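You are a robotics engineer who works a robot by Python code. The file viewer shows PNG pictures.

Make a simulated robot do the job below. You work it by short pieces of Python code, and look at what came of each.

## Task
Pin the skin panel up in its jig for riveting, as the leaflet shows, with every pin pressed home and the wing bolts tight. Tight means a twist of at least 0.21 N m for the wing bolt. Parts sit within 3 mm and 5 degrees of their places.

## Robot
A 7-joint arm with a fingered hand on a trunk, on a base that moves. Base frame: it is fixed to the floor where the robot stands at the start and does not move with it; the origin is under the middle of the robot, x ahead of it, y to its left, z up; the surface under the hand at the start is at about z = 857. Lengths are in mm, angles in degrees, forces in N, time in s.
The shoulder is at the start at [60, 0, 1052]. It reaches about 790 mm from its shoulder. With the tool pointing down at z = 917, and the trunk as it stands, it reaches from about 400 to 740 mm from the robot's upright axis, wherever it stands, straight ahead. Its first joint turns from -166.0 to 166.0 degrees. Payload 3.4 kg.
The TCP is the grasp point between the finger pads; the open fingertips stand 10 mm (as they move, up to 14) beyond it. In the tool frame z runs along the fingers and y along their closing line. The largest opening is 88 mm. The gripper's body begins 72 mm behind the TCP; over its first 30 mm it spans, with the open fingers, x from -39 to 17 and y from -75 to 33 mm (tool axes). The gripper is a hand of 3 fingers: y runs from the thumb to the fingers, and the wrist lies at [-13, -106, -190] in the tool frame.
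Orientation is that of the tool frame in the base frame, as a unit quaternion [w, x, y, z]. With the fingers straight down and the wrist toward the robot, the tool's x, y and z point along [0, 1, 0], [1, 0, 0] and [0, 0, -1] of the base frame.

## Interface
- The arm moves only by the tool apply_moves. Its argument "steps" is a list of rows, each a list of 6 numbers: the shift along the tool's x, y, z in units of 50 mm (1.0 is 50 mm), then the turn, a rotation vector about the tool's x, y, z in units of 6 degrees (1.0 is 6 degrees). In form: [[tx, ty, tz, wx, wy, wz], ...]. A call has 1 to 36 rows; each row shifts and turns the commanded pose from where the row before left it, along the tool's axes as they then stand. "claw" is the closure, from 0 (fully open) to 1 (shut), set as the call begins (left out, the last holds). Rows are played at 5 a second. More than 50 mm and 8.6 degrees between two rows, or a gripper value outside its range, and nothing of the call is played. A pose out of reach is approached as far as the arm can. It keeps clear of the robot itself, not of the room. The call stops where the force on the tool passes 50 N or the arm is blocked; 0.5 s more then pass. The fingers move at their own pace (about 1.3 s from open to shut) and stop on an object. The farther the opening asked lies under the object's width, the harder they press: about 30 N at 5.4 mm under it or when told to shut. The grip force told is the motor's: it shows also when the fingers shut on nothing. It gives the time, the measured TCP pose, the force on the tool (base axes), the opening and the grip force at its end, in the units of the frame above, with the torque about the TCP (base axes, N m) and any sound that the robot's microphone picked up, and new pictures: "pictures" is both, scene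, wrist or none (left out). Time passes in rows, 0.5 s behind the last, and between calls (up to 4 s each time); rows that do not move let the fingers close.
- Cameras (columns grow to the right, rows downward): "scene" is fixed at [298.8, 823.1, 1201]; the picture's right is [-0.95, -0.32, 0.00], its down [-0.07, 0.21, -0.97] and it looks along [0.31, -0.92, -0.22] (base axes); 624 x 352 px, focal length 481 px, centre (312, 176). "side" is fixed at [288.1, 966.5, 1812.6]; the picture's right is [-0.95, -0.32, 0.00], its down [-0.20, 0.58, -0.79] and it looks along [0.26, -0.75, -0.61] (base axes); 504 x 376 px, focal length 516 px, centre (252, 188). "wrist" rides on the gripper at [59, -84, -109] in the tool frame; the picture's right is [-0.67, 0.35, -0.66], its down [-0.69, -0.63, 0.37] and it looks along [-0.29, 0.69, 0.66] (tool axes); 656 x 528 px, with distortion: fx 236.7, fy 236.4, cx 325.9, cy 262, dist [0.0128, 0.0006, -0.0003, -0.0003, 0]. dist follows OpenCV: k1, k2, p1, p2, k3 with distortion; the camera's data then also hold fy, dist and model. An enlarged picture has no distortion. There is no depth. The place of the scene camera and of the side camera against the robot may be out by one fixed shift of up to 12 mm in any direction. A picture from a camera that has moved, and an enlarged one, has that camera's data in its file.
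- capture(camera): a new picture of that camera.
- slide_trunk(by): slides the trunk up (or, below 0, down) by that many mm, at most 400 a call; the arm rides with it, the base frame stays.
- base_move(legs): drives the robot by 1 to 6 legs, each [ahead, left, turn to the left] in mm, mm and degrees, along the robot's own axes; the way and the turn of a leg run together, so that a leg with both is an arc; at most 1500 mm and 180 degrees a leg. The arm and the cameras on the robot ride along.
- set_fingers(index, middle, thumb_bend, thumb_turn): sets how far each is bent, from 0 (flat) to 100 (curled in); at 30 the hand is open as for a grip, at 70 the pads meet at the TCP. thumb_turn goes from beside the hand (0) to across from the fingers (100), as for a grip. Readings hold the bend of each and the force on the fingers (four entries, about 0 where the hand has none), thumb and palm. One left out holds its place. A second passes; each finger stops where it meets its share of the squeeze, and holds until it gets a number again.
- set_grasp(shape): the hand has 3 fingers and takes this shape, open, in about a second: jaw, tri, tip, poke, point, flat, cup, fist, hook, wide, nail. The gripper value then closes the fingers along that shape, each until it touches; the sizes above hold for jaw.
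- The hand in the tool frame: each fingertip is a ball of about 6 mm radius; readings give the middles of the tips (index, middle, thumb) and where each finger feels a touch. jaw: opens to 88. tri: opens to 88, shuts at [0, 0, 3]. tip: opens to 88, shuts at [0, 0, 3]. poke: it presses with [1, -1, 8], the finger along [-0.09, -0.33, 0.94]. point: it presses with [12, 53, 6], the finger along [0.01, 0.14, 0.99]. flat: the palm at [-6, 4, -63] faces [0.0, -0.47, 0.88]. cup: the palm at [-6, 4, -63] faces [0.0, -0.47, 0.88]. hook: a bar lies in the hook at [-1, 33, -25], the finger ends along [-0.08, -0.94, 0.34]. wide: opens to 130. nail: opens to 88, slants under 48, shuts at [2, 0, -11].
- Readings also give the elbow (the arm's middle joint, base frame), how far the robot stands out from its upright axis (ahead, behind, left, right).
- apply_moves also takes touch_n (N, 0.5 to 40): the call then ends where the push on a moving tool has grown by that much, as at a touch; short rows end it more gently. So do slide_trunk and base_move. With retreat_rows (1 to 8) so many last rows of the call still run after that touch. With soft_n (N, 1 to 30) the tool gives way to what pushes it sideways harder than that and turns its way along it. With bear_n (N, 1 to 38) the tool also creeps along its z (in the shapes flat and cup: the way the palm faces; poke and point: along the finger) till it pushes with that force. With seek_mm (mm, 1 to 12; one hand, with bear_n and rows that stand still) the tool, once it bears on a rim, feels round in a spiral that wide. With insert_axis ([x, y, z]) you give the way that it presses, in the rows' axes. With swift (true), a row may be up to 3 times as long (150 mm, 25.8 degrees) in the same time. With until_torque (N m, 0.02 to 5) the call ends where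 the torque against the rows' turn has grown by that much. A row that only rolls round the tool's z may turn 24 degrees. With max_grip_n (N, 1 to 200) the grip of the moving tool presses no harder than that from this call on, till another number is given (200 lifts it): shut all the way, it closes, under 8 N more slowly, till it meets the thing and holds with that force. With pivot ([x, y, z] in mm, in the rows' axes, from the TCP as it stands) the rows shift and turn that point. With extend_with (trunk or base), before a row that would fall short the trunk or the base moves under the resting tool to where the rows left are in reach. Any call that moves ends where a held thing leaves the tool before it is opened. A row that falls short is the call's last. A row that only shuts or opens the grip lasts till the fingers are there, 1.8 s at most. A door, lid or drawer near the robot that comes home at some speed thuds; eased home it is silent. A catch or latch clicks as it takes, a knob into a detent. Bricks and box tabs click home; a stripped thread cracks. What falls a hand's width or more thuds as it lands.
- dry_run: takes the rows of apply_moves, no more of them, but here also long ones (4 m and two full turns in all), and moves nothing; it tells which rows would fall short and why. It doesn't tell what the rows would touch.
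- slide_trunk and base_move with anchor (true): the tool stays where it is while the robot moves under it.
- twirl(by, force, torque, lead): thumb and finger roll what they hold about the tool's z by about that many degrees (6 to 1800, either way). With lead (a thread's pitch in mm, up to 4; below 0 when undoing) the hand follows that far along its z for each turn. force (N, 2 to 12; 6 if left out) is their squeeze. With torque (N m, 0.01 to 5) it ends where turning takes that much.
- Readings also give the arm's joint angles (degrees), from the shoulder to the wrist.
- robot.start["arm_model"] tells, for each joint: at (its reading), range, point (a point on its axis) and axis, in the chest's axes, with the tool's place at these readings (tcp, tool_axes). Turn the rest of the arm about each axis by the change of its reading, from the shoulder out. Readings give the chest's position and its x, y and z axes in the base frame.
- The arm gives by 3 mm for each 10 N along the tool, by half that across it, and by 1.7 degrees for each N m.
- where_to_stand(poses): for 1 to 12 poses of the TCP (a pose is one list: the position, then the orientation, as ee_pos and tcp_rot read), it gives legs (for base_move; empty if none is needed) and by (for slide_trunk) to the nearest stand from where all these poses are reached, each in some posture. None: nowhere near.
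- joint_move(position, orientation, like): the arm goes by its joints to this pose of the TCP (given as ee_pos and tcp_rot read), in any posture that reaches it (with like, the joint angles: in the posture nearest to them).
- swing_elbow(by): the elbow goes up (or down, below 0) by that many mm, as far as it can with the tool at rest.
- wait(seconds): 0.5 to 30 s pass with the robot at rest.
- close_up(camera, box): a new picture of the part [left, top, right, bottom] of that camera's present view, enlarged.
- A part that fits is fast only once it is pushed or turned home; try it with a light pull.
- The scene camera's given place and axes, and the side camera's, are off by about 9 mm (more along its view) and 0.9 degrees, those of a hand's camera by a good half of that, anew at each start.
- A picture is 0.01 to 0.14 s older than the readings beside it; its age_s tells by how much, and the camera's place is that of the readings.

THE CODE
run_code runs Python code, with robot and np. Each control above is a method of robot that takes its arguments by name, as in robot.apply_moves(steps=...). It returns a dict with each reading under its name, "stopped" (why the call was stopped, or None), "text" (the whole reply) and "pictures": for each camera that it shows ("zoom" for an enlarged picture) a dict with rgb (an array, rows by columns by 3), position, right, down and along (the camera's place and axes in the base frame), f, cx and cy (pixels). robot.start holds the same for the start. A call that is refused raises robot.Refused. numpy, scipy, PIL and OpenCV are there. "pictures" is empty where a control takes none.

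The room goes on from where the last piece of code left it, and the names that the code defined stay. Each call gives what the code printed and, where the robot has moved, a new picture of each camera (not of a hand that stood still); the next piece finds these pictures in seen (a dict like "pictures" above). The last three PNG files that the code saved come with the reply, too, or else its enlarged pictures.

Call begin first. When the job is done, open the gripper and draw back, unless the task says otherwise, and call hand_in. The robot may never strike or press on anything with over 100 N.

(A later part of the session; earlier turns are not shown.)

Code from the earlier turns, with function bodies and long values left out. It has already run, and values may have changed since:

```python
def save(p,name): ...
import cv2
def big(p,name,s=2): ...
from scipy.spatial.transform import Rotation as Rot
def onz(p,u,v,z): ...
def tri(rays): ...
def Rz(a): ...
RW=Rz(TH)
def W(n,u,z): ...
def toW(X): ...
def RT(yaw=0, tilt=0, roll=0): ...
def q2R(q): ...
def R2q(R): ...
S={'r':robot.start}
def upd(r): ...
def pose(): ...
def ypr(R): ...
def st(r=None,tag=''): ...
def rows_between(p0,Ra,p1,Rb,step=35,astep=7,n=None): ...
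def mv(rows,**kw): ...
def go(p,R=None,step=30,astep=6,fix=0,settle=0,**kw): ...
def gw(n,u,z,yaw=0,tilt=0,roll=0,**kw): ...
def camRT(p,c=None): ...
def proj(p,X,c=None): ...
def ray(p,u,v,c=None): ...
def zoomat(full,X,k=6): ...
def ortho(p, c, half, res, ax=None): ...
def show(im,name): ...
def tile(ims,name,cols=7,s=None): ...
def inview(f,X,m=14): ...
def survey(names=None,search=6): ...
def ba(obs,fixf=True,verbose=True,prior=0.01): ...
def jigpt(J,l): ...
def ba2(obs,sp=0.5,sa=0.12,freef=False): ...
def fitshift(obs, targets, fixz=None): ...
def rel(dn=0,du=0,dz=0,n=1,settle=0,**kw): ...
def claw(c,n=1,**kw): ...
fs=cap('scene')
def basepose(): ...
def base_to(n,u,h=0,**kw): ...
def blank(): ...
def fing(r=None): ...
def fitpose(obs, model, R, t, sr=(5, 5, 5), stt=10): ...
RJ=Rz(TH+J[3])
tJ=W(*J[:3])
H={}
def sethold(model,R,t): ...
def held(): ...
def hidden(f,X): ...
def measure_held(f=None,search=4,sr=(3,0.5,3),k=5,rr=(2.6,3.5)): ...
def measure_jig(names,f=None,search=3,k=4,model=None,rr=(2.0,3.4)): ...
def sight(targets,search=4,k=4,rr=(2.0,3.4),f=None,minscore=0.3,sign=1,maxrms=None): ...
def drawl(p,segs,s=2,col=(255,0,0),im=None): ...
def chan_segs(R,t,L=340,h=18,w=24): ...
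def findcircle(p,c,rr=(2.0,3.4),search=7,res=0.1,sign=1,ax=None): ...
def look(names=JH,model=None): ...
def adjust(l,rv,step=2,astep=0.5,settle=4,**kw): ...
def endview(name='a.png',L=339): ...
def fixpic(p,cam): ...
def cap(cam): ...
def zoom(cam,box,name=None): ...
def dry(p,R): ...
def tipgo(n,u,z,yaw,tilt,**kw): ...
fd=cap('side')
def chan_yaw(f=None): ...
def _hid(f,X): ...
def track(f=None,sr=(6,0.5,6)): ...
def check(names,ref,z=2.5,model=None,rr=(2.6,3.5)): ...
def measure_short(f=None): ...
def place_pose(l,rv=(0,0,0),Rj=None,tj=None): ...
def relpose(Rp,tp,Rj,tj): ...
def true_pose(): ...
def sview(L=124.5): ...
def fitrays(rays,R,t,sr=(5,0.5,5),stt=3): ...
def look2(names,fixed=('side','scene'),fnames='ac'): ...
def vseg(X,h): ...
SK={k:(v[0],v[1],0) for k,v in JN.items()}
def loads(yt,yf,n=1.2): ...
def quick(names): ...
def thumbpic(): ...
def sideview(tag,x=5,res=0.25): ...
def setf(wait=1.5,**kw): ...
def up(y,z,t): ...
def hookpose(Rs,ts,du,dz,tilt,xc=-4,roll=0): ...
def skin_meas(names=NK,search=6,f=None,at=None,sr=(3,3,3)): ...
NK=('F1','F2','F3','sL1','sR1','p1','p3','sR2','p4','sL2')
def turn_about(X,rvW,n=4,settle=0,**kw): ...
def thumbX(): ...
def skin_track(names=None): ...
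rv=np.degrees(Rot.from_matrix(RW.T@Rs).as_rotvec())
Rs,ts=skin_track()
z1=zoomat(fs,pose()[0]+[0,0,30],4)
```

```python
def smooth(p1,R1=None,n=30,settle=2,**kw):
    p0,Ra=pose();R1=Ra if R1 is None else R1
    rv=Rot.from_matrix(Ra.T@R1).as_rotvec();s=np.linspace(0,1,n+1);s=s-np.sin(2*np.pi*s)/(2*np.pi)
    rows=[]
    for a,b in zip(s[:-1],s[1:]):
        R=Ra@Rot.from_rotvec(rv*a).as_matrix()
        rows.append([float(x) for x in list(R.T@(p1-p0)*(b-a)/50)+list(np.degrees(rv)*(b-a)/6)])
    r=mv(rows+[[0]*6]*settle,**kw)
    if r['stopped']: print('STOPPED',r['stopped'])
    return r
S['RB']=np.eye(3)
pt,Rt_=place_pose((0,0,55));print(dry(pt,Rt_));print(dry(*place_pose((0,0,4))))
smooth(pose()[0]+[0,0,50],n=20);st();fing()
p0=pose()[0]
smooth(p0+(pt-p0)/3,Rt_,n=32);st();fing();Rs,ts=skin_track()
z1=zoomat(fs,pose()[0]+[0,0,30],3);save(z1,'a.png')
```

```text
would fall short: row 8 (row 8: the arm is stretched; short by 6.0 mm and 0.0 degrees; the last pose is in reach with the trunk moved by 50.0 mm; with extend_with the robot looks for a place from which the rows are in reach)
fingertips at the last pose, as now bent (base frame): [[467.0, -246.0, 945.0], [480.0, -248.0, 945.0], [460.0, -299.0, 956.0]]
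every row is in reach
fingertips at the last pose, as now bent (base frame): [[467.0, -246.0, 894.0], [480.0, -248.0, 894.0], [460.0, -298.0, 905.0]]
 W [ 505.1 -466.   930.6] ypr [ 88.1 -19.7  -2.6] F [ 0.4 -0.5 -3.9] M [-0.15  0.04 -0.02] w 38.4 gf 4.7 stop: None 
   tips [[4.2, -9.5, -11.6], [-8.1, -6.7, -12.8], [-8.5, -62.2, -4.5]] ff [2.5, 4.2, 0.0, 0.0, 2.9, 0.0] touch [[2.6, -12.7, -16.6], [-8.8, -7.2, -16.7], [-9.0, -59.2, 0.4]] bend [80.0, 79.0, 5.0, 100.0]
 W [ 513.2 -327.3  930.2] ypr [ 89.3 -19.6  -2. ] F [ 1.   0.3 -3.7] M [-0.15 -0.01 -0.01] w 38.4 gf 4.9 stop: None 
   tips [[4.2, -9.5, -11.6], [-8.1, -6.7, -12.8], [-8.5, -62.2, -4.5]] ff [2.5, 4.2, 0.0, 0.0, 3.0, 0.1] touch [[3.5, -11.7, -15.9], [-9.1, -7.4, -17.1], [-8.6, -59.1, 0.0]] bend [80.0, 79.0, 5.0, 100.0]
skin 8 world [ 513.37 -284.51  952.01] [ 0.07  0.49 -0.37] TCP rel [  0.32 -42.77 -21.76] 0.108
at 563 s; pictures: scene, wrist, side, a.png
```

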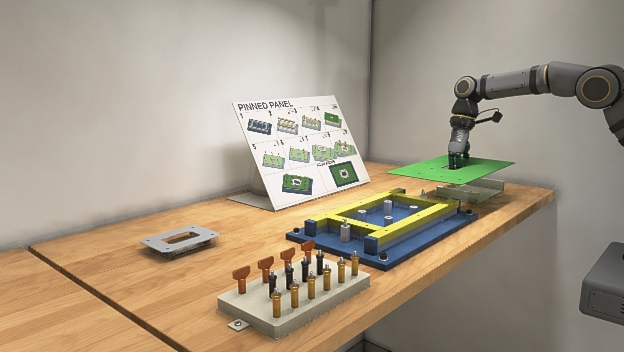

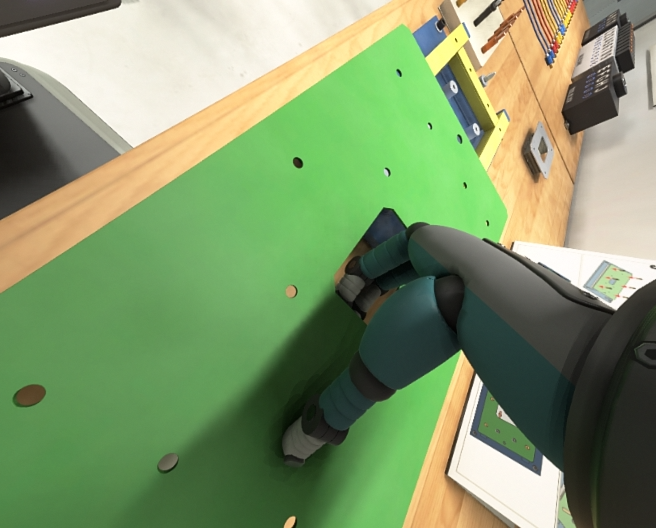

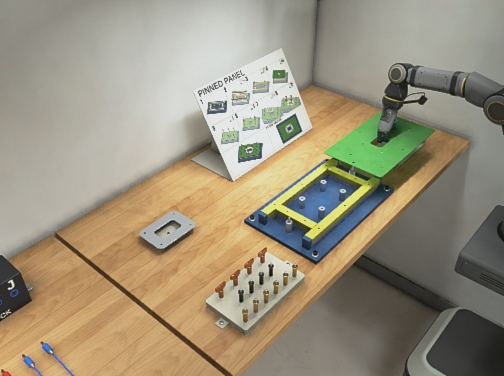

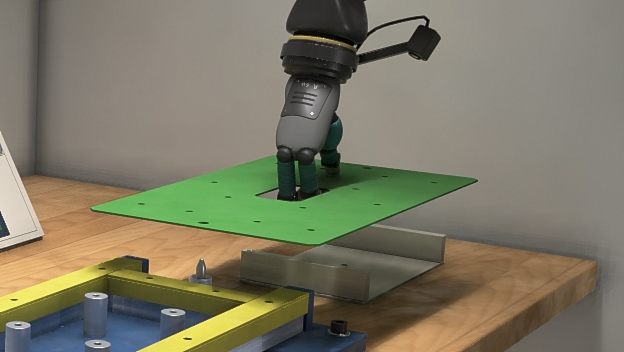

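```python
base_to(5,-170,anchor=True);st();fing();Rs,ts=skin_track()
pt,Rt_=place_pose((0,0,55));t_=dry(pt,Rt_);print(t_)
if 'every row' in t_ and abs(H['t'][0])<6:
    p0=pose()[0]
    smooth((p0+pt)/2,Rt_,n=32);smooth(pt,Rt_,n=32);st();fing();Rs,ts=skin_track()
z1=zoomat(fs,pose()[0]+[0,0,0],3);save(z1,'a.png')
```

```text
base [   5.6 -166.7    0. ] None
 W [ 513.6 -330.8  929.3] ypr [ 89.2 -19.6  -2. ] F [ 0.4 -0.4 -3.9] M [-0.17  0.02  0.  ] w 38.1 gf 4.8 stop: None 
   tips [[4.2, -9.5, -11.6], [-8.1, -6.7, -12.8], [-8.5, -62.2, -4.5]] ff [2.3, 4.1, 0.0, 0.0, 2.8, 0.1] touch [[2.8, -12.1, -16.4], [-9.4, -8.3, -17.9], [-9.2, -59.9, -0.2]] bend [80.0, 79.0, 5.0, 100.0]
skin 8 world [ 513.94 -288.1   951.17] [ 0.18  0.49 -0.61] TCP rel [  0.29 -42.75 -21.74] 0.053
every row is in reach
fingertips at the last pose, as now bent (base frame): [[468.0, -246.0, 945.0], [480.0, -247.0, 945.0], [461.0, -298.0, 956.0]]
 W [532.2 -45.8 930. ] ypr [ 89.4 -20.   -2.4] F [-0.6 -0.  -3.1] M [-0.14  0.05  0.  ] w 38.1 gf 5.0 stop: None 
   tips [[4.2, -9.5, -11.6], [-8.1, -6.7, -12.8], [-8.5, -62.2, -4.5]] ff [2.5, 4.3, 0.1, 0.1, 3.0, 0.1] touch [[3.4, -11.5, -15.5], [-9.0, -8.2, -17.2], [-9.1, -60.0, -0.6]] bend [80.0, 79.0, 4.0, 100.0]
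skin 8 world [532.15  -2.98 951.45] [-0.21  0.53 -0.16] TCP rel [  0.42 -42.77 -21.6 ] 0.075
at 581 s; pictures: scene, wrist, side, a.png
```

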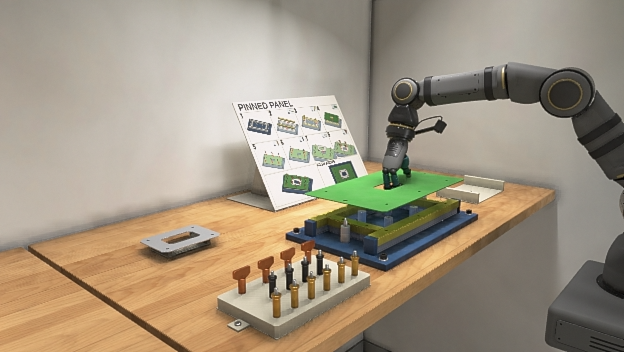

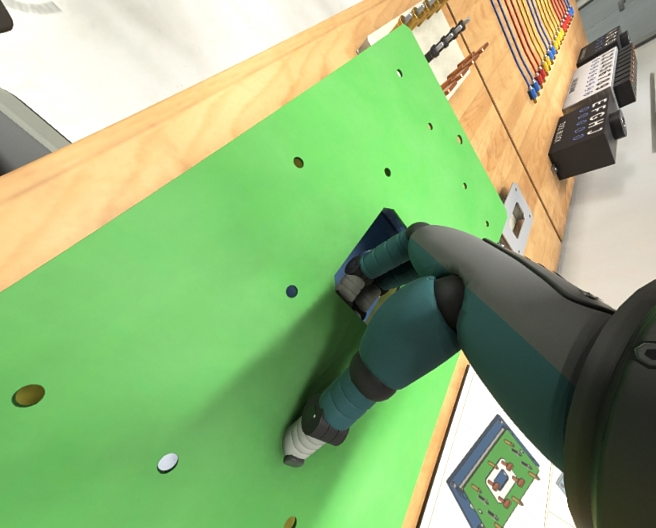

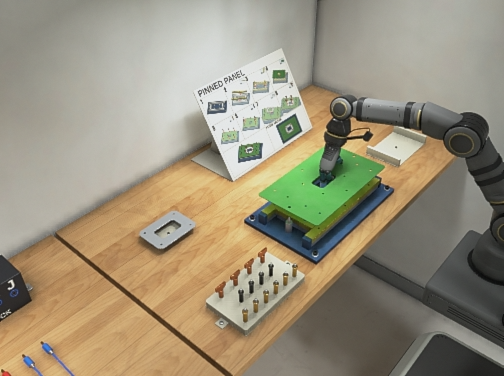

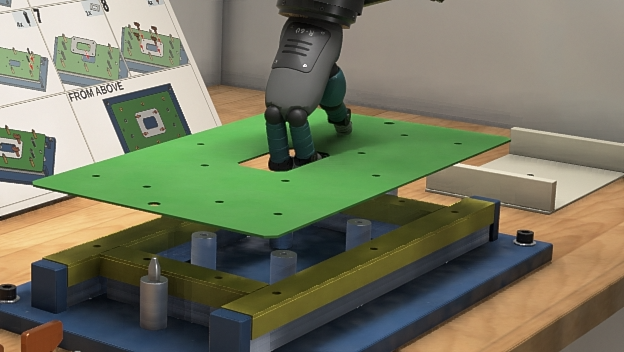

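```python
def fixed_fit(model,R,t,names,rr=(2.7,3.3),search=5,cams=('side','scene'),sr=(2,2,2)):
    rays=[];tags=[];S['ax']=(R[:,0],R[:,1]);ims=[]
    for cam in cams:
        ff={'side':fd,'scene':fs}[cam]
        o=sight({k:t+R@np.array(model[k]) for k in names},f=ff,k=6,rr=rr,search=search,minscore=0.45,maxrms=0.2);ims+=S['ims']
        for k,d in o.items(): rays.append((model[k],*ray(d['p'],*d['uv']),0.12));tags.append(cam[:2]+k)
    S['ax']=None;S['ims']=ims
    if len(rays)<4: raise RuntimeError('too few')
    R,t,e=fitrays(rays,R,t,sr=sr,stt=3)
    l,rv=relpose(R,t,RJ,tJ);print('fixed',len(rays),'REL',l,rv,'med',np.median(e).round(2),'max',e.max().round(2))
    return R,t,l,rv
smooth(*place_pose((0,0,26)),n=20);st();Rs,ts=held()
NX=('F1','F2','F3','B1','B2','sL1','sL2','p1','p2','sR1')
Rf,tf,l,rv=fixed_fit(SK,Rs,ts,NX);tile(S['ims'],'a.png',cols=10,s=0.7)
```

```text
W [532.7 -46.7 899.3] ypr [ 89.3 -19.9  -3.2] F [ 1.4 -0.1 -3.8] M [-0.14 -0.02  0.03] w 38.1 gf 4.9 stop: None 
fixed 17 REL [ 0.36  0.14 26.22] [-0.24 -0.28  0.07] med 0.02 max 0.06
at 585 s; pictures: scene, wrist, side, a.png
```

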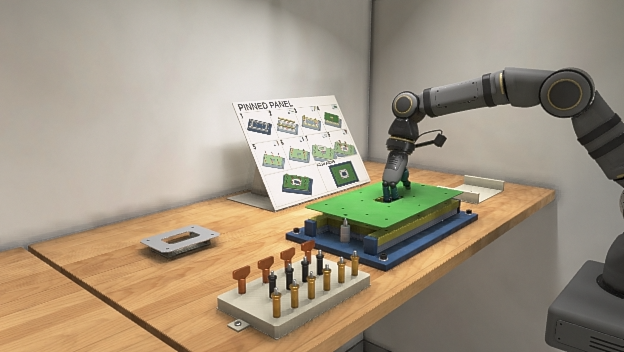

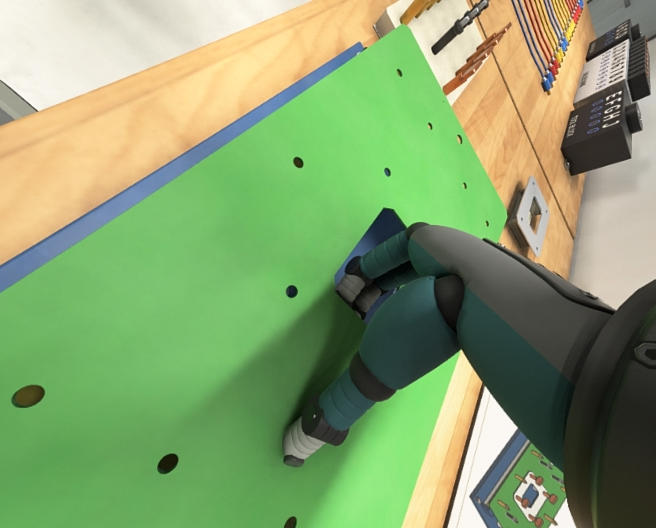

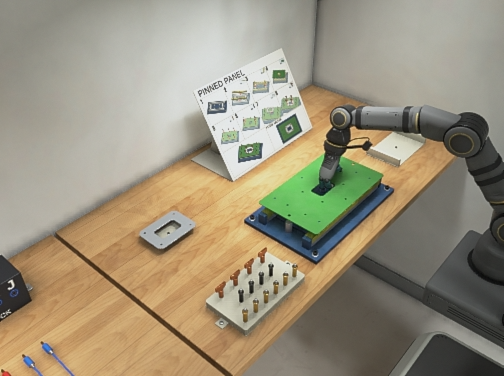

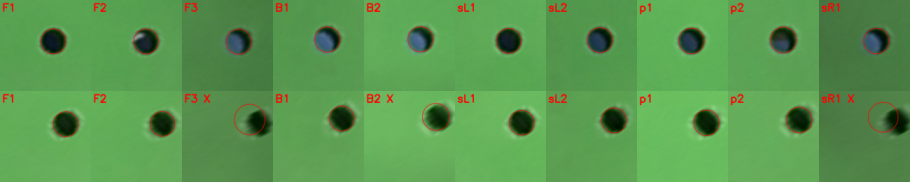

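```python
rel(dn=-0.3,dz=-12,n=12,settle=3);st();fing()
Rf,tf,l,rv=fixed_fit(SK,Rf,tf-np.array([0,0,12.]),NX,search=6)
z1=zoomat(fs,tJ+RJ@[0,156,10],6);z2=zoomat(fd,tJ+RJ@[0,-156,10],6);show(np.hstack([z1['rgb'],z2['rgb'][12:364]]),'a.png')
```

```text
W [530.9 -45.8 889. ] ypr [ 89.3 -19.9  -3.2] F [-0.3 -0.1 -3.7] M [-0.17  0.    0.01] w 38.1 gf 5.1 stop: None 
   tips [[4.6, -10.8, -12.3], [-8.1, -6.7, -12.8], [-8.5, -62.2, -4.5]] ff [2.5, 4.1, 0.0, 0.0, 3.0, 0.1] touch [[2.9, -12.2, -16.3], [-8.1, -8.1, -17.2], [-8.5, -60.4, 0.6]] bend [80.0, 79.0, 4.0, 100.0]
fixed 20 REL [-0.76  0.04 14.78] [-0.24 -0.3   0.01] med 0.04 max 0.07
at 588 s; pictures: scene, wrist, side, a.png
```

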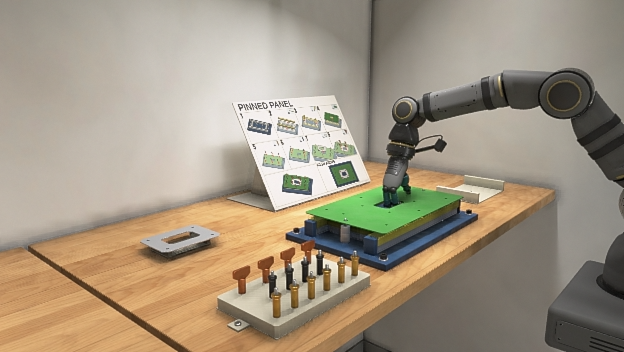

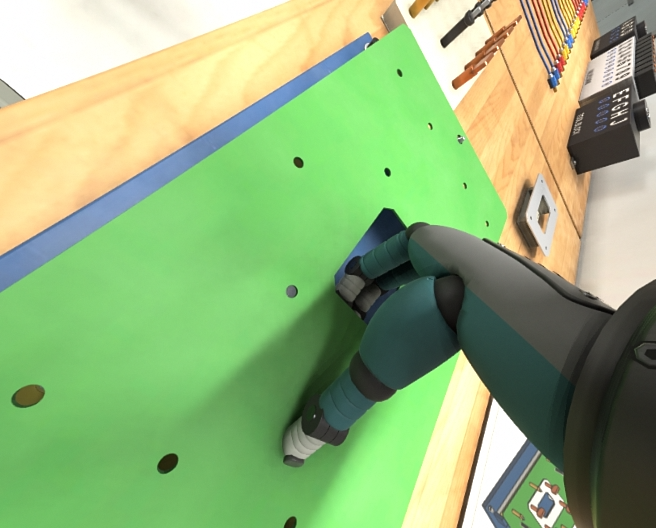

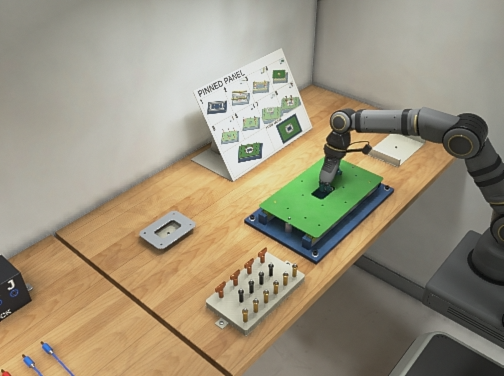

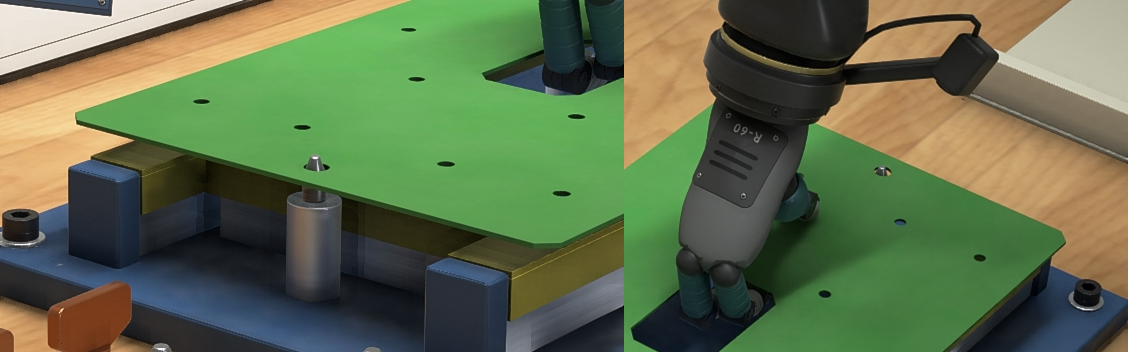

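```python
rel(dn=0.7,dz=-2,n=3);rel(dz=-8.5,n=10,settle=4);st();fing()
Rf,tf,l,rv=fixed_fit(SK,RJ,tJ+np.array([0,0,5.]),NX,search=6)
z1=zoomat(fs,tJ+RJ@[0,156,10],6);z2=zoomat(fd,tJ+RJ@[0,-156,10],6);show(np.hstack([z1['rgb'],z2['rgb'][12:364]]),'a.png')
```

```text
W [532.7 -45.9 878.8] ypr [ 89.2 -19.9  -3.3] F [-0.5 -0.  -3. ] M [-0.17 -0.01  0.03] w 38.1 gf 4.5 stop: None 
   tips [[3.2, -11.2, -12.5], [-8.1, -6.7, -12.8], [-8.5, -62.2, -4.5]] ff [2.2, 4.0, 0.1, 0.1, 2.9, 0.0] touch [[3.0, -12.1, -16.3], [-9.3, -7.8, -17.5], [-8.1, -59.5, 0.0]] bend [80.0, 80.0, 4.0, 100.0]
fixed 20 REL [ 0.27 -0.07  4.89] [-0.07 -0.08 -0.  ] med 0.04 max 0.08
at 592 s; pictures: scene, wrist, side, a.png
```

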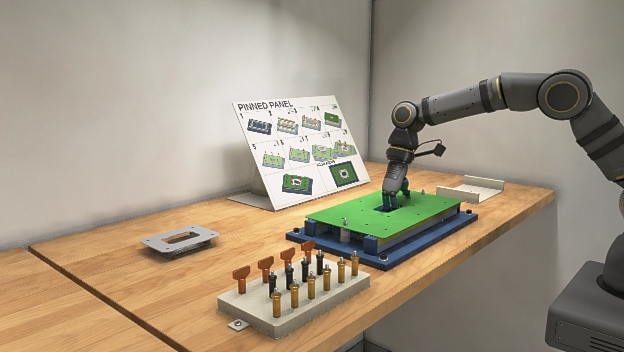

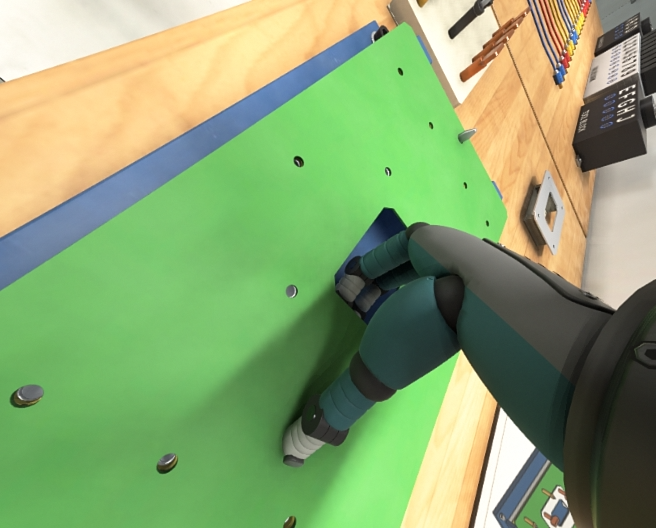

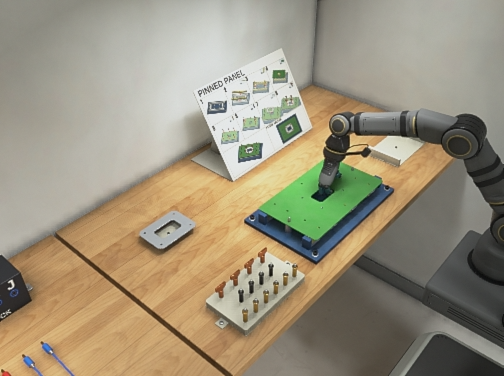

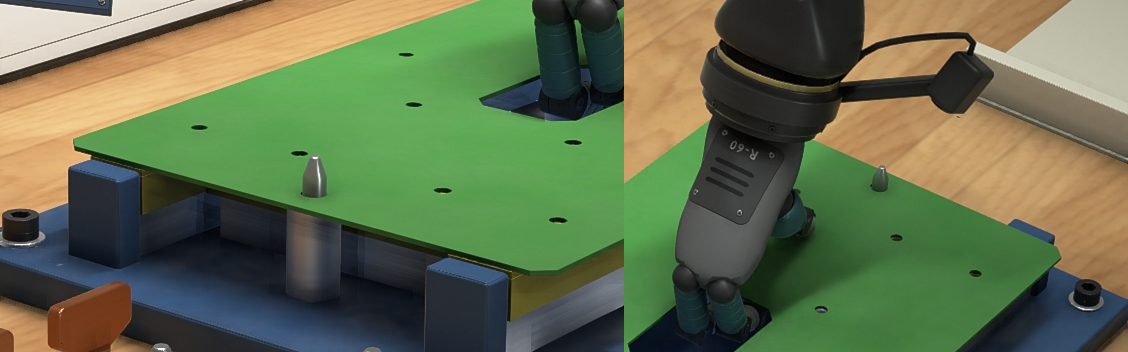

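```python
rel(dz=-0.7,n=1)
turn_about(thumbX(),(-9,0,0),n=12,settle=3);st();fing()
if sum(S['r']['finger forces'][:2])<0.6:
    rel(dz=2.5,n=3,settle=3);st();fing()
    Rs,ts=skin_meas(NK,search=5,at=(RJ,tJ+np.array([0,0,4.5])))
```

```text
W [533.3 -48.9 875.4] ypr [ 89.  -23.1  -3.3] F [-0.1 -0.3  0.8] M [-0.05 -0.   -0.03] w 38.0 gf 1.0 stop: stopped in row 7: the held thing left the tool; the commanded pose is now the measured one 
   tips [[3.7, -10.1, -12.1], [-7.9, -6.9, -11.4], [-8.0, -61.0, -5.1]] ff [0.0, 0.1, 0.1, 0.0, 1.2, 0.1] touch [None, None, [-7.8, -58.8, 0.0]] bend [80.0, 79.0, 6.0, 100.0]
 W [532.1 -48.2 878.1] ypr [ 89.  -23.1  -3.5] F [-0.3 -0.4 -0.7] M [ 0.02 -0.01  0.03] w 37.3 gf 1.3 stop: None 
   tips [[3.7, -10.1, -12.1], [-7.9, -6.9, -11.4], [-12.7, -58.2, -3.7]] ff [1.5, 0.1, 0.1, 0.1, 0.4, 0.0] touch [[3.9, -11.2, -16.3], None, [-12.7, -56.0, 2.3]] bend [80.0, 79.0, 17.0, 100.0]
skin 8 world [531.62  -3.29 900.2 ] [ 0.03 -0.04 -0.13] TCP rel [  0.61 -44.96 -22.07] 0.028
at 595 s; pictures: scene, wrist, side, 1382_zoom.png, 1383_zoom.png, 1384_zoom.png
```

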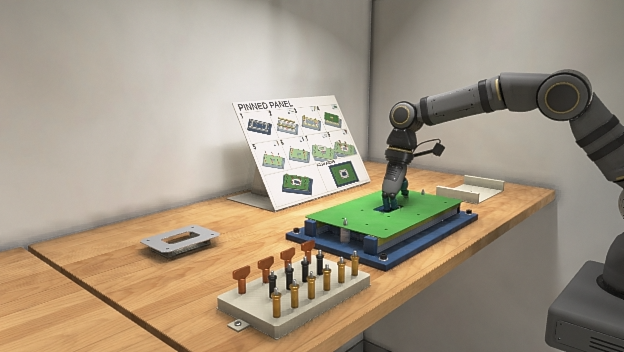

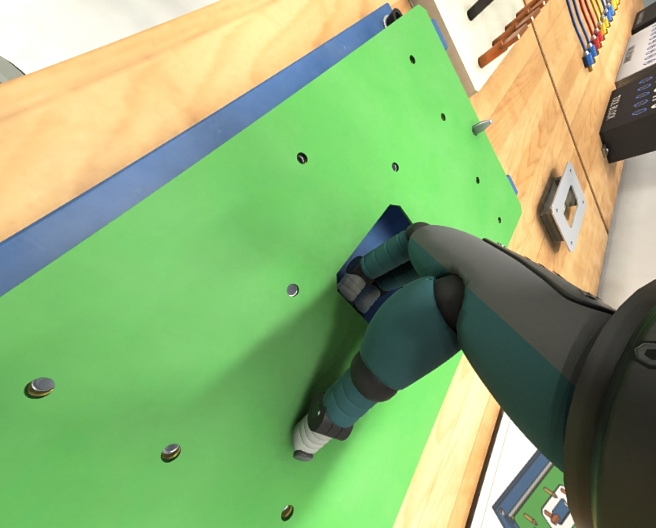

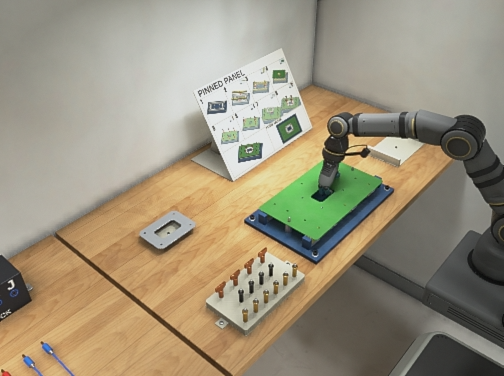

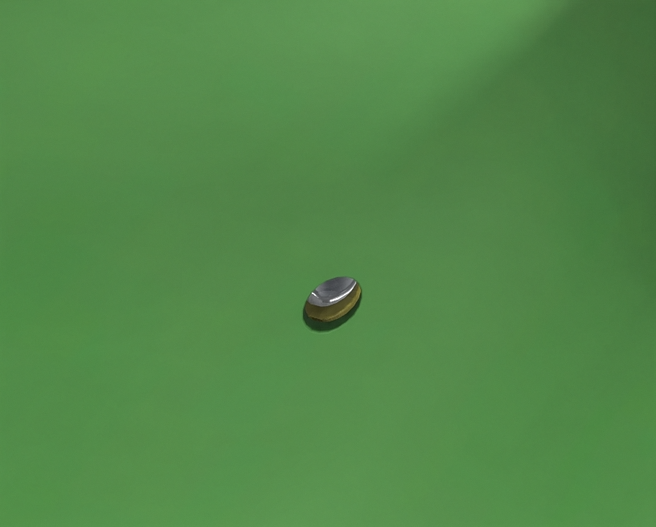

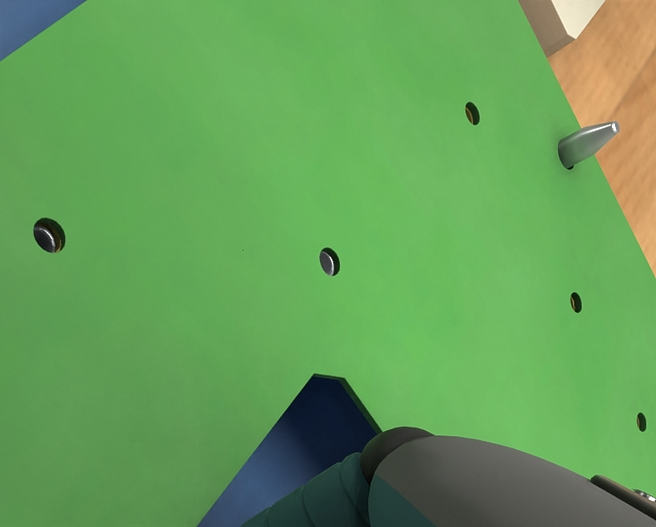

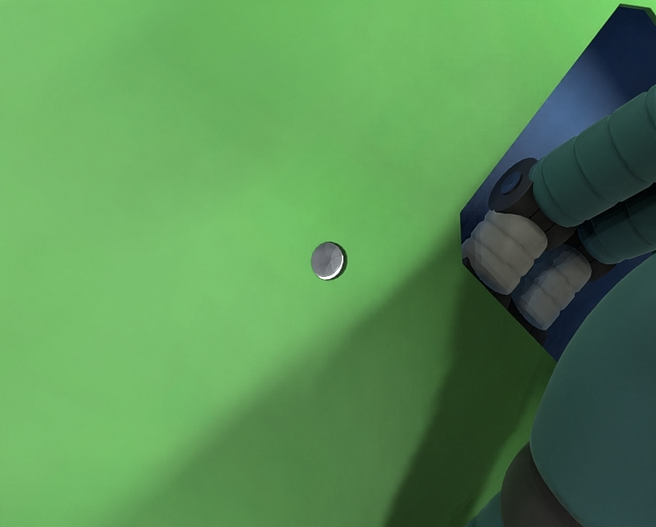

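```python
r=rel(dz=-1.5,n=2,settle=1);st()
for i in range(2):
    tl=ypr(pose()[1])[1]
    if tl>-26: r=turn_about(thumbX(),(-26.5-tl,0,0),n=5,settle=2);st();fing()
for i in range(2):
    l=RJ.T@(pose()[0]-tJ)
    if l[1]<-22: r=rel(du=-20-l[1],n=12,settle=2);st();fing()
l=RJ.T@(pose()[0]-tJ);print(l)
if abs(l[1]+20)<3:
    r=rel(dz=35,n=14,touch_n=2.5);st();fing()
    if not r['stopped']: rel(dz=60,n=4)
Rf,tf,l,rv=fixed_fit(SK,RJ,tJ+np.array([0,0,4.5]),NX,search=3);blank()
```

```text
STOPPED stopped in row 2: the held thing left the tool; the commanded pose is now the measured one
 W [532.  -48.1 877.9] ypr [ 89.  -23.1  -3.5] F [-0.1  0.8 -1.1] M [ 0.   -0.03  0.01] w 36.6 gf 0.7 stop: stopped in row 2: the held thing left the tool; the commanded pose is now the measured one 
 W [532.8 -50.4 874.1] ypr [ 89.1 -26.4  -3.2] F [-0.3 -0.3 -0.2] M [-0.02 -0.02 -0.02] w 37.4 gf 0.0 stop: None 
   tips [[4.4, -9.9, -12.1], [-7.9, -6.9, -11.4], [-13.2, -59.1, -4.8]] ff [0.0, 0.0, 0.0, 0.0, 0.0, 0.0] touch None bend [80.0, 79.0, 12.0, 100.0]
 W [532.3 -23.4 874.5] ypr [ 89.1 -26.4  -3.2] F [ 0.3 -0.6  0.4] M [0.01 0.   0.01] w 37.2 gf 0.1 stop: None 
   tips [[4.4, -9.9, -12.1], [-7.9, -6.9, -11.4], [-13.2, -59.1, -4.8]] ff [0.0, 0.0, 0.0, 0.0, 0.1, 0.1] touch None bend [80.0, 79.0, 11.0, 100.0]
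[  0.78 -19.34 -22.05]
 W [531.4 -25.2 909.3] ypr [ 89.1 -26.4  -3.2] F [ 0.6  0.7 -0.1] M [-0.01 -0.04  0.01] w 37.2 gf 0.2 stop: None 
   tips [[4.4, -9.9, -12.1], [-7.9, -6.9, -11.4], [-13.2, -59.1, -4.8]] ff [0.1, 0.0, 0.1, 0.0, 0.0, 0.0] touch None bend [80.0, 79.0, 10.0, 100.0]
fixed 20 REL [ 0.27 -0.34  4.66] [ 0.   -0.01 -0.01] med 0.04 max 0.1
at 606 s; pictures: scene, wrist, side, z.png
```

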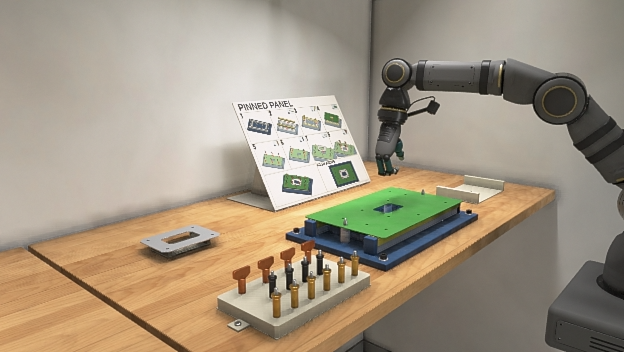

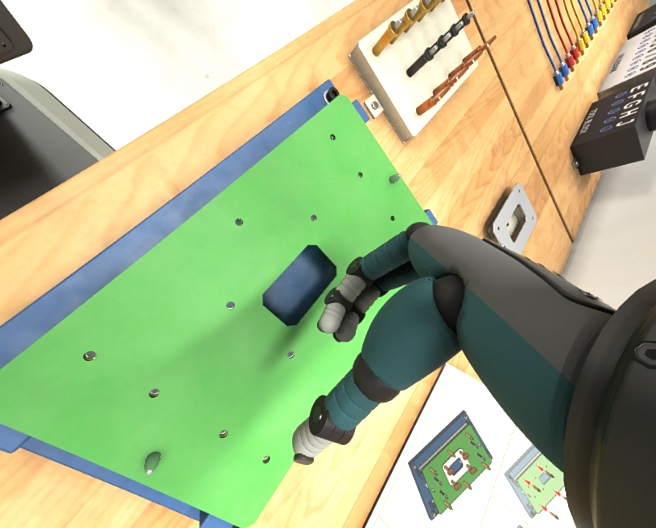

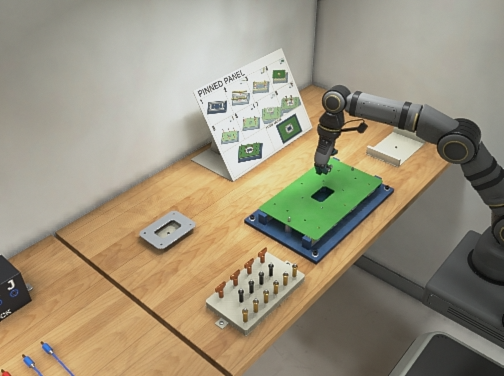

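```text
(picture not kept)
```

```python
gw(520,-20,1030,45,-10,step=25,astep=5);gw(500,0,1040,0,0,step=25,astep=5)
r=upd(robot.set_grasp(shape='jaw'));upd(robot.wait(seconds=1));claw(0.6,3);fing()
base_to(-30,130);gw(470,300,1010,0,0,settle=1);st();print(S['r']['joint angles'])
f=cap('wrist');im,_=ortho(f,W(455,350,905),(80,125),0.25);show(im,'a.png')
z=zoomat(fs,W(425,260,890),6);big(z,'b.png')
```

```text
tips [[5.2, 22.4, 3.4], [-9.4, 23.9, 2.1], [-0.4, -23.7, 2.2]] ff [0.0, 0.0, 0.0, 0.0, 0.0, 0.1] touch None bend [54.0, 54.0, 53.0, 100.0]
base [-26.9 137.7  -0.3] None
 W [ 467.9  302.4 1008.7] ypr [ 0.3 -0.1 -0.1] F [ 0.4  0.2 -0.7] M [0.04 0.01 0.02] w 34.8 gf 0.0 stop: None 
[-38.5, 3.6, -14.6, 94.8, -17.4, 48.6, 31.4]
at 618 s; pictures: scene, wrist, side, a.png, b.png
```

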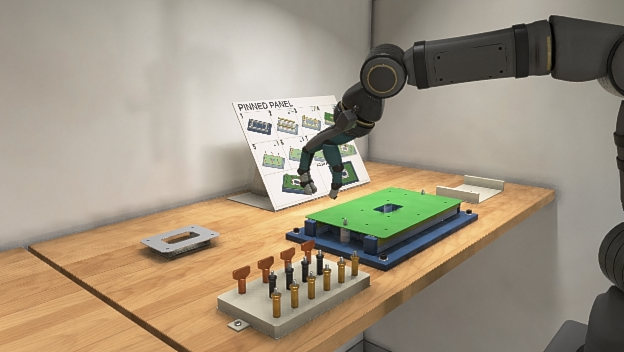

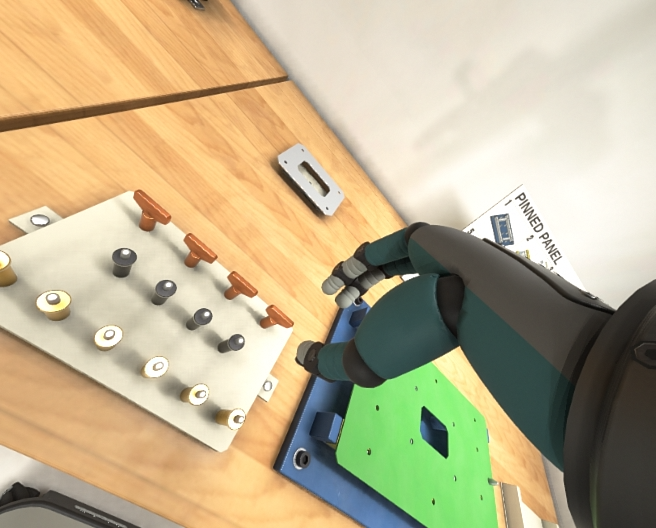

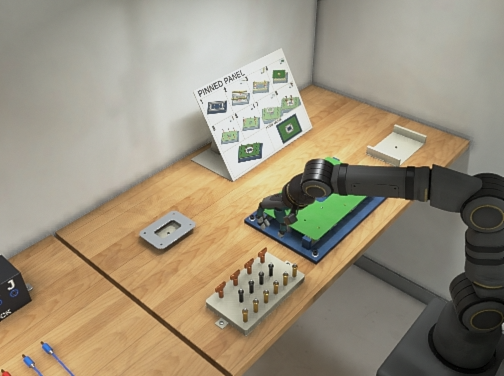

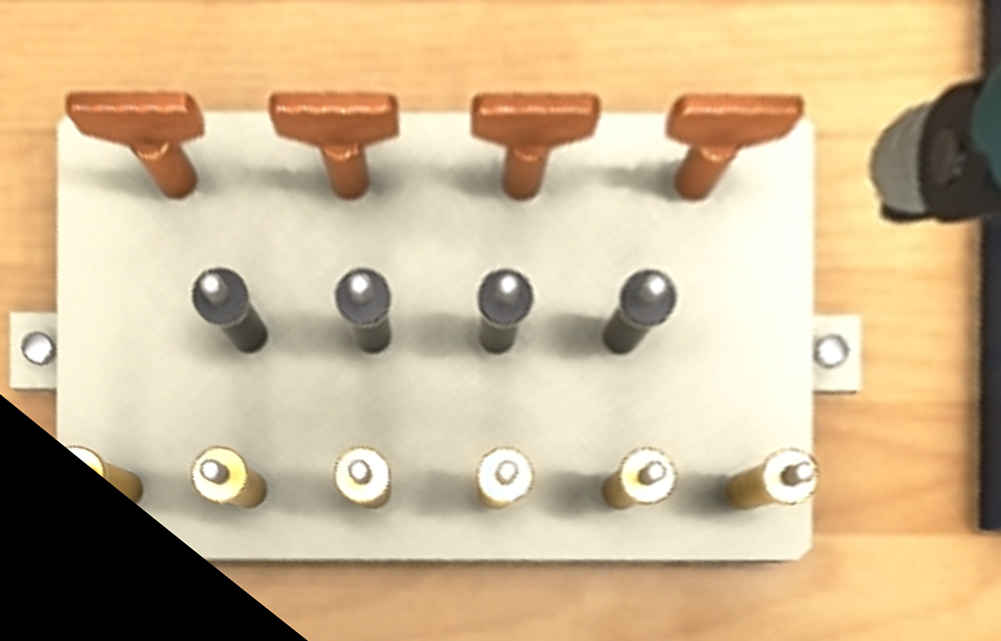

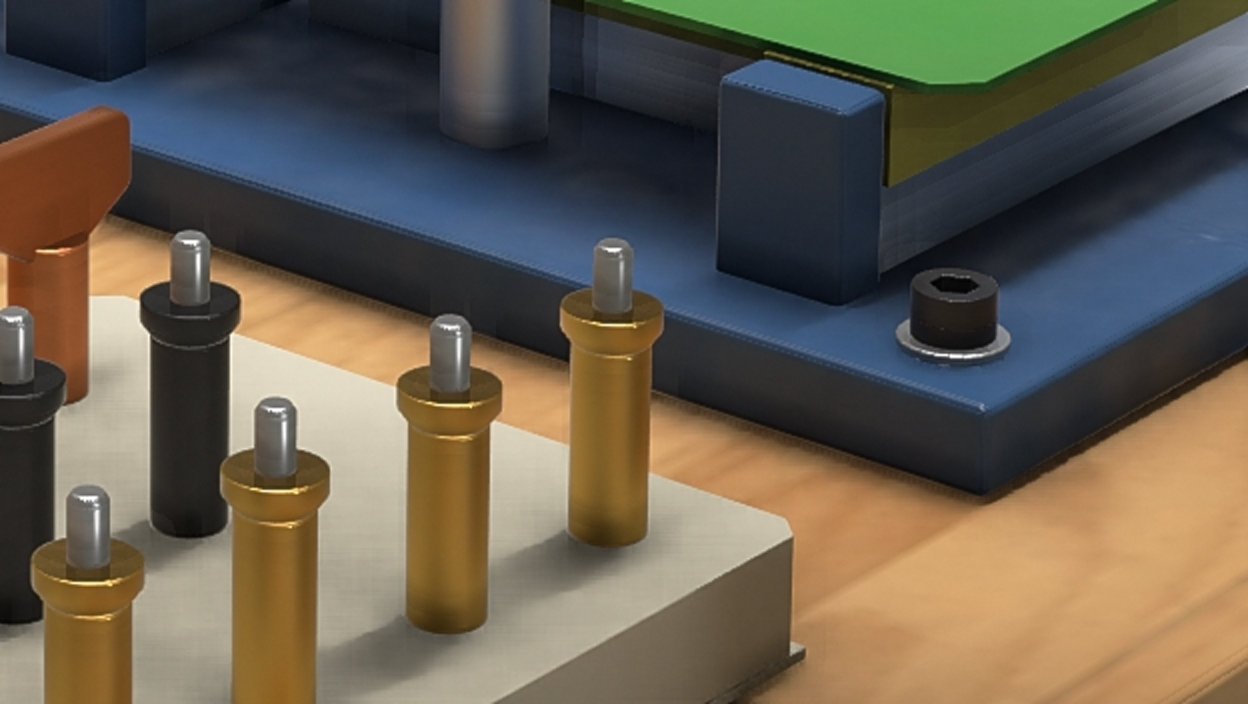

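```python
f=cap('wrist')
PINS={}
ims=[]
for i in range(6): PINS['g%d'%i]=W(416,277.5+35.6*i,905)
for i in range(4): PINS['k%d'%i]=W(461,313+35.6*i,905)
for k,X in list(PINS.items()):
    rays=[]
    for ff in (f,fd):
        if not inview(ff,X,25): continue
        z=zoomat(ff,X,6);d=findcircle(z,X,rr=(6.3,7.4),search=5,sign=-1 if (k[0]=='g' and ff is f) else 1);rays.append(ray(z,*d['uv']));ims.append(cv2.resize(d['vis'],(110,110)))
    if len(rays)==2: Xn,e=tri(rays);print(k,toW(Xn),np.round(e,2),round(d['r'],2))
tile(ims,'a.png',cols=10)
def profile(ff,X,half=(32,14),res=0.1):
    o,_,_=camRT(ff);d=X-o;d[2]=0;d/=np.linalg.norm(d);left=np.cross([0,0,1],d)
    z=zoomat(ff,X,6);im,_=ortho(z,X,half,res,(np.array([0,0,1.]),left));im=im.copy()
    for zz in range(int(X[2]-half[0])//5*5,int(X[2]+half[0])+1,5):
        i=int(round((X[2]+half[0]-zz)/res));cv2.line(im,(0,i),(25,i),(255,0,0),1);cv2.putText(im,str(zz),(0,i-2),0,0.4,(255,0,0),1)
    j=int(half[1]/res);cv2.line(im,(j,0),(j,20),(255,0,0),1)
    return im
show(np.hstack([profile(fs,W(416,277.5,892)),profile(fs,W(461,313,892)),profile(fs,W(504,441,892),(32,20))]),'b.png')
```

```text
g0 [415.48 278.85 908.32] [0.2 0.2] 6.67
g1 [415.9  313.87 907.36] [0.03 0.03] 6.68
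g2 [416.24 349.22 906.76] [0.21 0.21] 6.66
g3 [416.57 384.72 906.13] [0.3 0.3] 6.69
g4 [416.83 420.37 905.64] [0.38 0.38] 6.72
k0 [460.15 314.01 907.89] [0.4 0.4] 6.66
k1 [461.4  348.86 904.35] [0.25 0.25] 7.59
k2 [461.67 384.68 903.95] [0.24 0.24] 7.42
k3 [461.64 420.3  905.43] [0.58 0.58] 6.68
at 618 s; pictures: a.png, b.png
```

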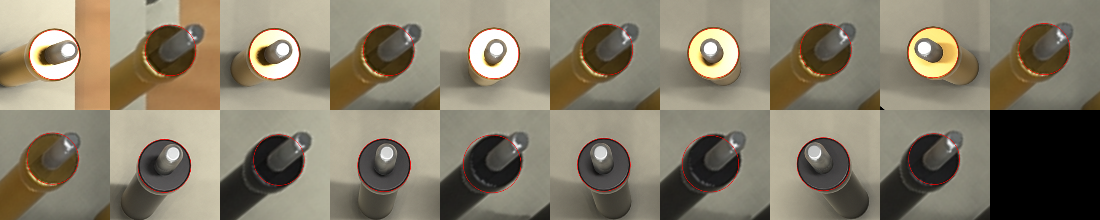

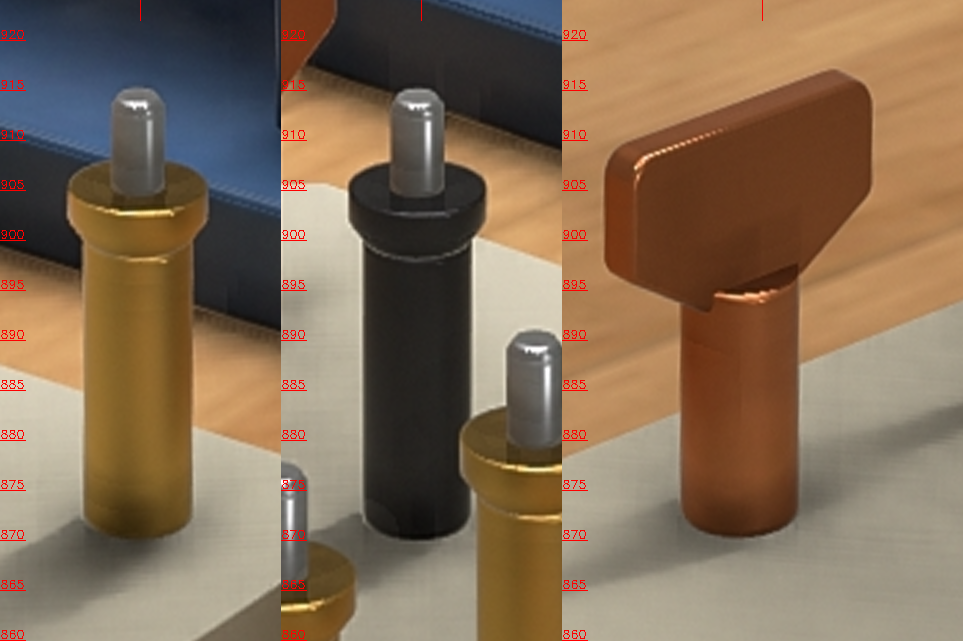

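```python
for i in range(6): PINS['g%d'%i]=W(416,277.6+35.7*i,905.5)
for i in range(4): PINS['k%d'%i]=W(461,313.2+35.7*i,905.5)
r=upd(robot.set_grasp(shape='tri'))
for c in (0.5,0.7,0.8,0.87): r=claw(c,3);print(c,r['grip_width'],r['fingertips'])
claw(0.7,3);fing()
gw(416,279.5,935,0,0,step=20,settle=1);st();print(S['r']['joint angles'])
f=cap('wrist');z=zoomat(f,PINS['g0'],6);d=findcircle(z,PINS['g0'],rr=(6.3,7.4),search=5,sign=1);print(toW(d['X']),d['r'],d['score'])
z1=zoomat(fs,W(420,278,915),6);show(np.hstack([z1['rgb'],z['rgb'][88:440]]),'a.png');show(d['vis'],'b.png')
```

```text
0.5 43.5 [[7.2, 28.4, 2.8], [-7.5, 27.6, 3.9], [0.6, -27.8, 2.4]]
0.7 24.7 [[7.8, 19.5, 3.0], [-8.3, 18.9, 2.6], [-0.5, -19.1, 2.1]]
0.8 18.3 [[6.8, 14.4, 2.5], [-7.6, 15.1, 3.5], [0.2, -15.6, 1.6]]
0.87 10.7 [[7.6, 10.9, 3.7], [-6.7, 12.1, 3.6], [0.1, -11.7, 2.7]]
   tips [[6.9, 19.5, 2.4], [-7.1, 18.8, 4.4], [-0.6, -20.1, 2.8]] ff [0.0, 0.0, 0.0, 0.0, 0.1, 0.1] touch None bend [58.0, 58.0, 59.0, 100.0]
 W [417.9 280.2 936.9] ypr [-0.2 -0.   0. ] F [-0.7  0.8  0.8] M [-0.01  0.02 -0.03] w 25.0 gf 0.1 stop: None 
[-38.4, -6.1, -12.7, 118.7, -28.2, 36.2, 43.8]
[415.93 277.27 905.5 ] 7.147138141946716 0.29379918661915644
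at 628 s; pictures: scene, wrist, side, a.png, b.png
```

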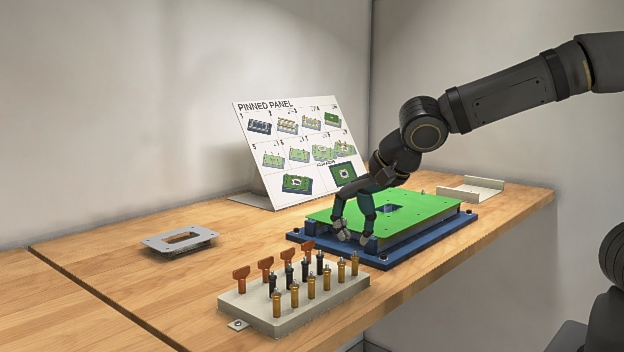

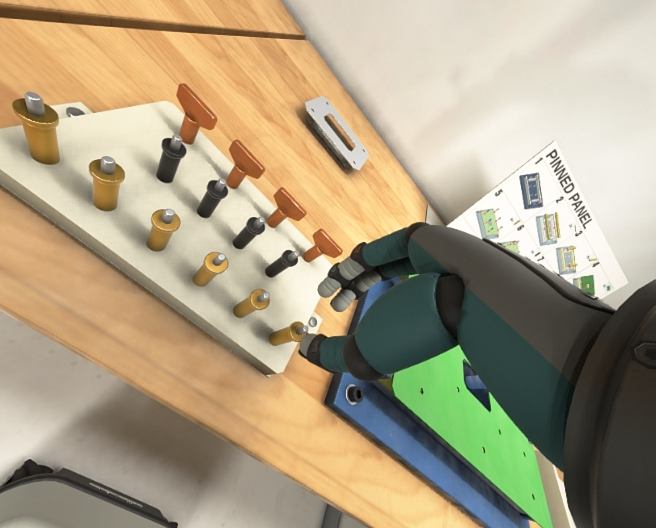

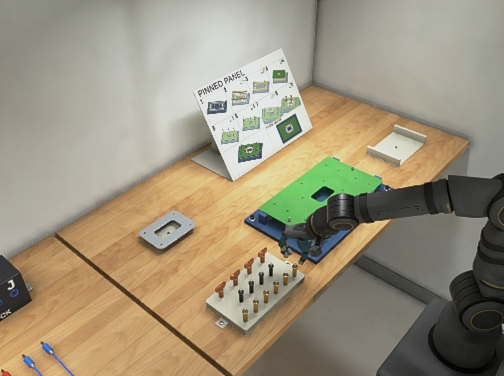

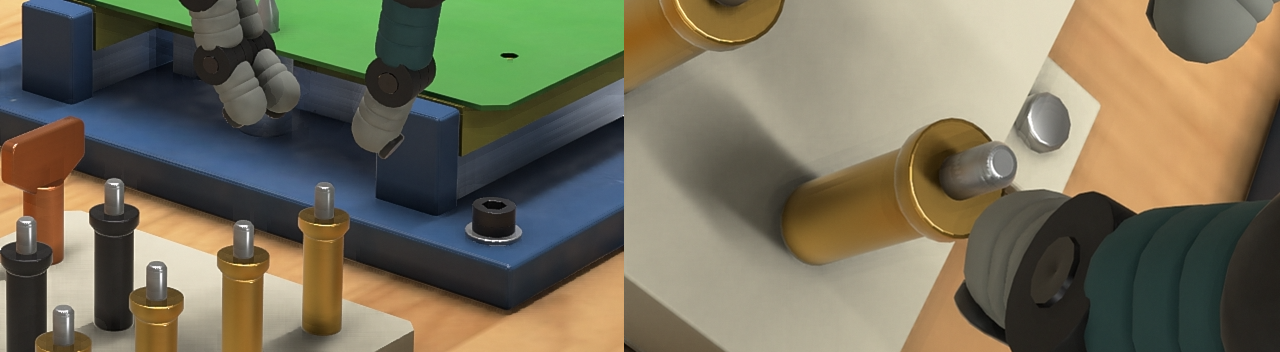

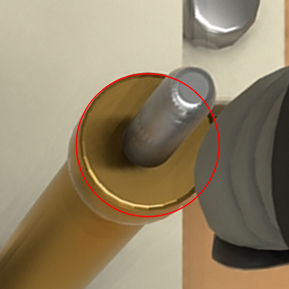

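```python
r=gw(416,277.5,896,0,0,step=4,touch_n=3);st()
r=claw(1,5,max_grip_n=10);st();fing()
z1=zoomat(fs,pose()[0],6)
r=rel(dz=10,n=8,touch_n=8);st()
if not r['stopped']: r=rel(dz=35,n=7,settle=2);st();fing()
p,Rt=pose();z2=zoomat(fs,p-[0,0,10],6);show(np.hstack([z1['rgb'],z2['rgb']]),'a.png')
z=zoomat(cap('wrist'),p-[0,0,10],5);show(np.hstack([z['rgb'],profile(fs,p-[0,0,10],(26.35,14))]),'b.png')
```

```text
W [414.7 276.8 895.5] ypr [-0.2 -0.2 -0. ] F [-0.4 -0.9  0. ] M [0.01 0.02 0.02] w 25.0 gf 0.0 stop: None 
 W [415.  276.3 895.2] ypr [-0.2 -0.2 -0. ] F [-0.2 -0.9 -0.2] M [-0.04  0.02 -0.03] w 3.2 gf 7.5 stop: None 
   tips [[8.1, 6.1, 3.6], [-7.8, 5.9, 4.5], [1.7, -9.4, 2.0]] ff [3.5, 4.5, 0.0, 0.0, 6.6, 0.0] touch [[5.6, 4.7, 2.4], [-4.6, 3.3, 5.9], [1.5, -4.2, 1.2]] bend [68.0, 70.0, 68.0, 100.0]
 W [416.7 276.3 905.4] ypr [-0.2 -0.1 -0.1] F [ 0.4 -0.  -0.3] M [-0.01 -0.04  0.01] w 3.0 gf 7.2 stop: None 
 W [416.5 276.5 939.9] ypr [-0.2 -0.2 -0. ] F [-0.3  0.4 -0.6] M [-0.03  0.01  0.  ] w 1.9 gf 7.4 stop: None 
   tips [[7.3, 6.8, 2.8], [-7.8, 6.2, 3.2], [0.6, -8.9, 3.6]] ff [3.6, 5.2, 0.0, 0.0, 6.7, 0.0] touch [[3.9, 4.0, 2.8], [-4.3, 3.8, 4.5], [0.3, -5.1, 2.5]] bend [69.0, 70.0, 68.0, 100.0]
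Traceback (most recent call last):
  File "code99", line 8, in <module>
    z=zoomat(cap('wrist'),p-[0,0,10],5);show(np.hstack([z['rgb'],profile(fs,p-[0,0,10],(26.35,14))]),'b.png')
                                             ~~~~~~~~~^^^^^^^^^^^^^^^^^^^^^^^^^^^^^^^^^^^^^^^^^^^^^^
ValueError: all the input array dimensions except for the concatenation axis must match exactly, but along dimension 0, the array at index 0 has size 527 and the array at index 1 has size 528
at 636 s; pictures: scene, wrist, side, a.png
```

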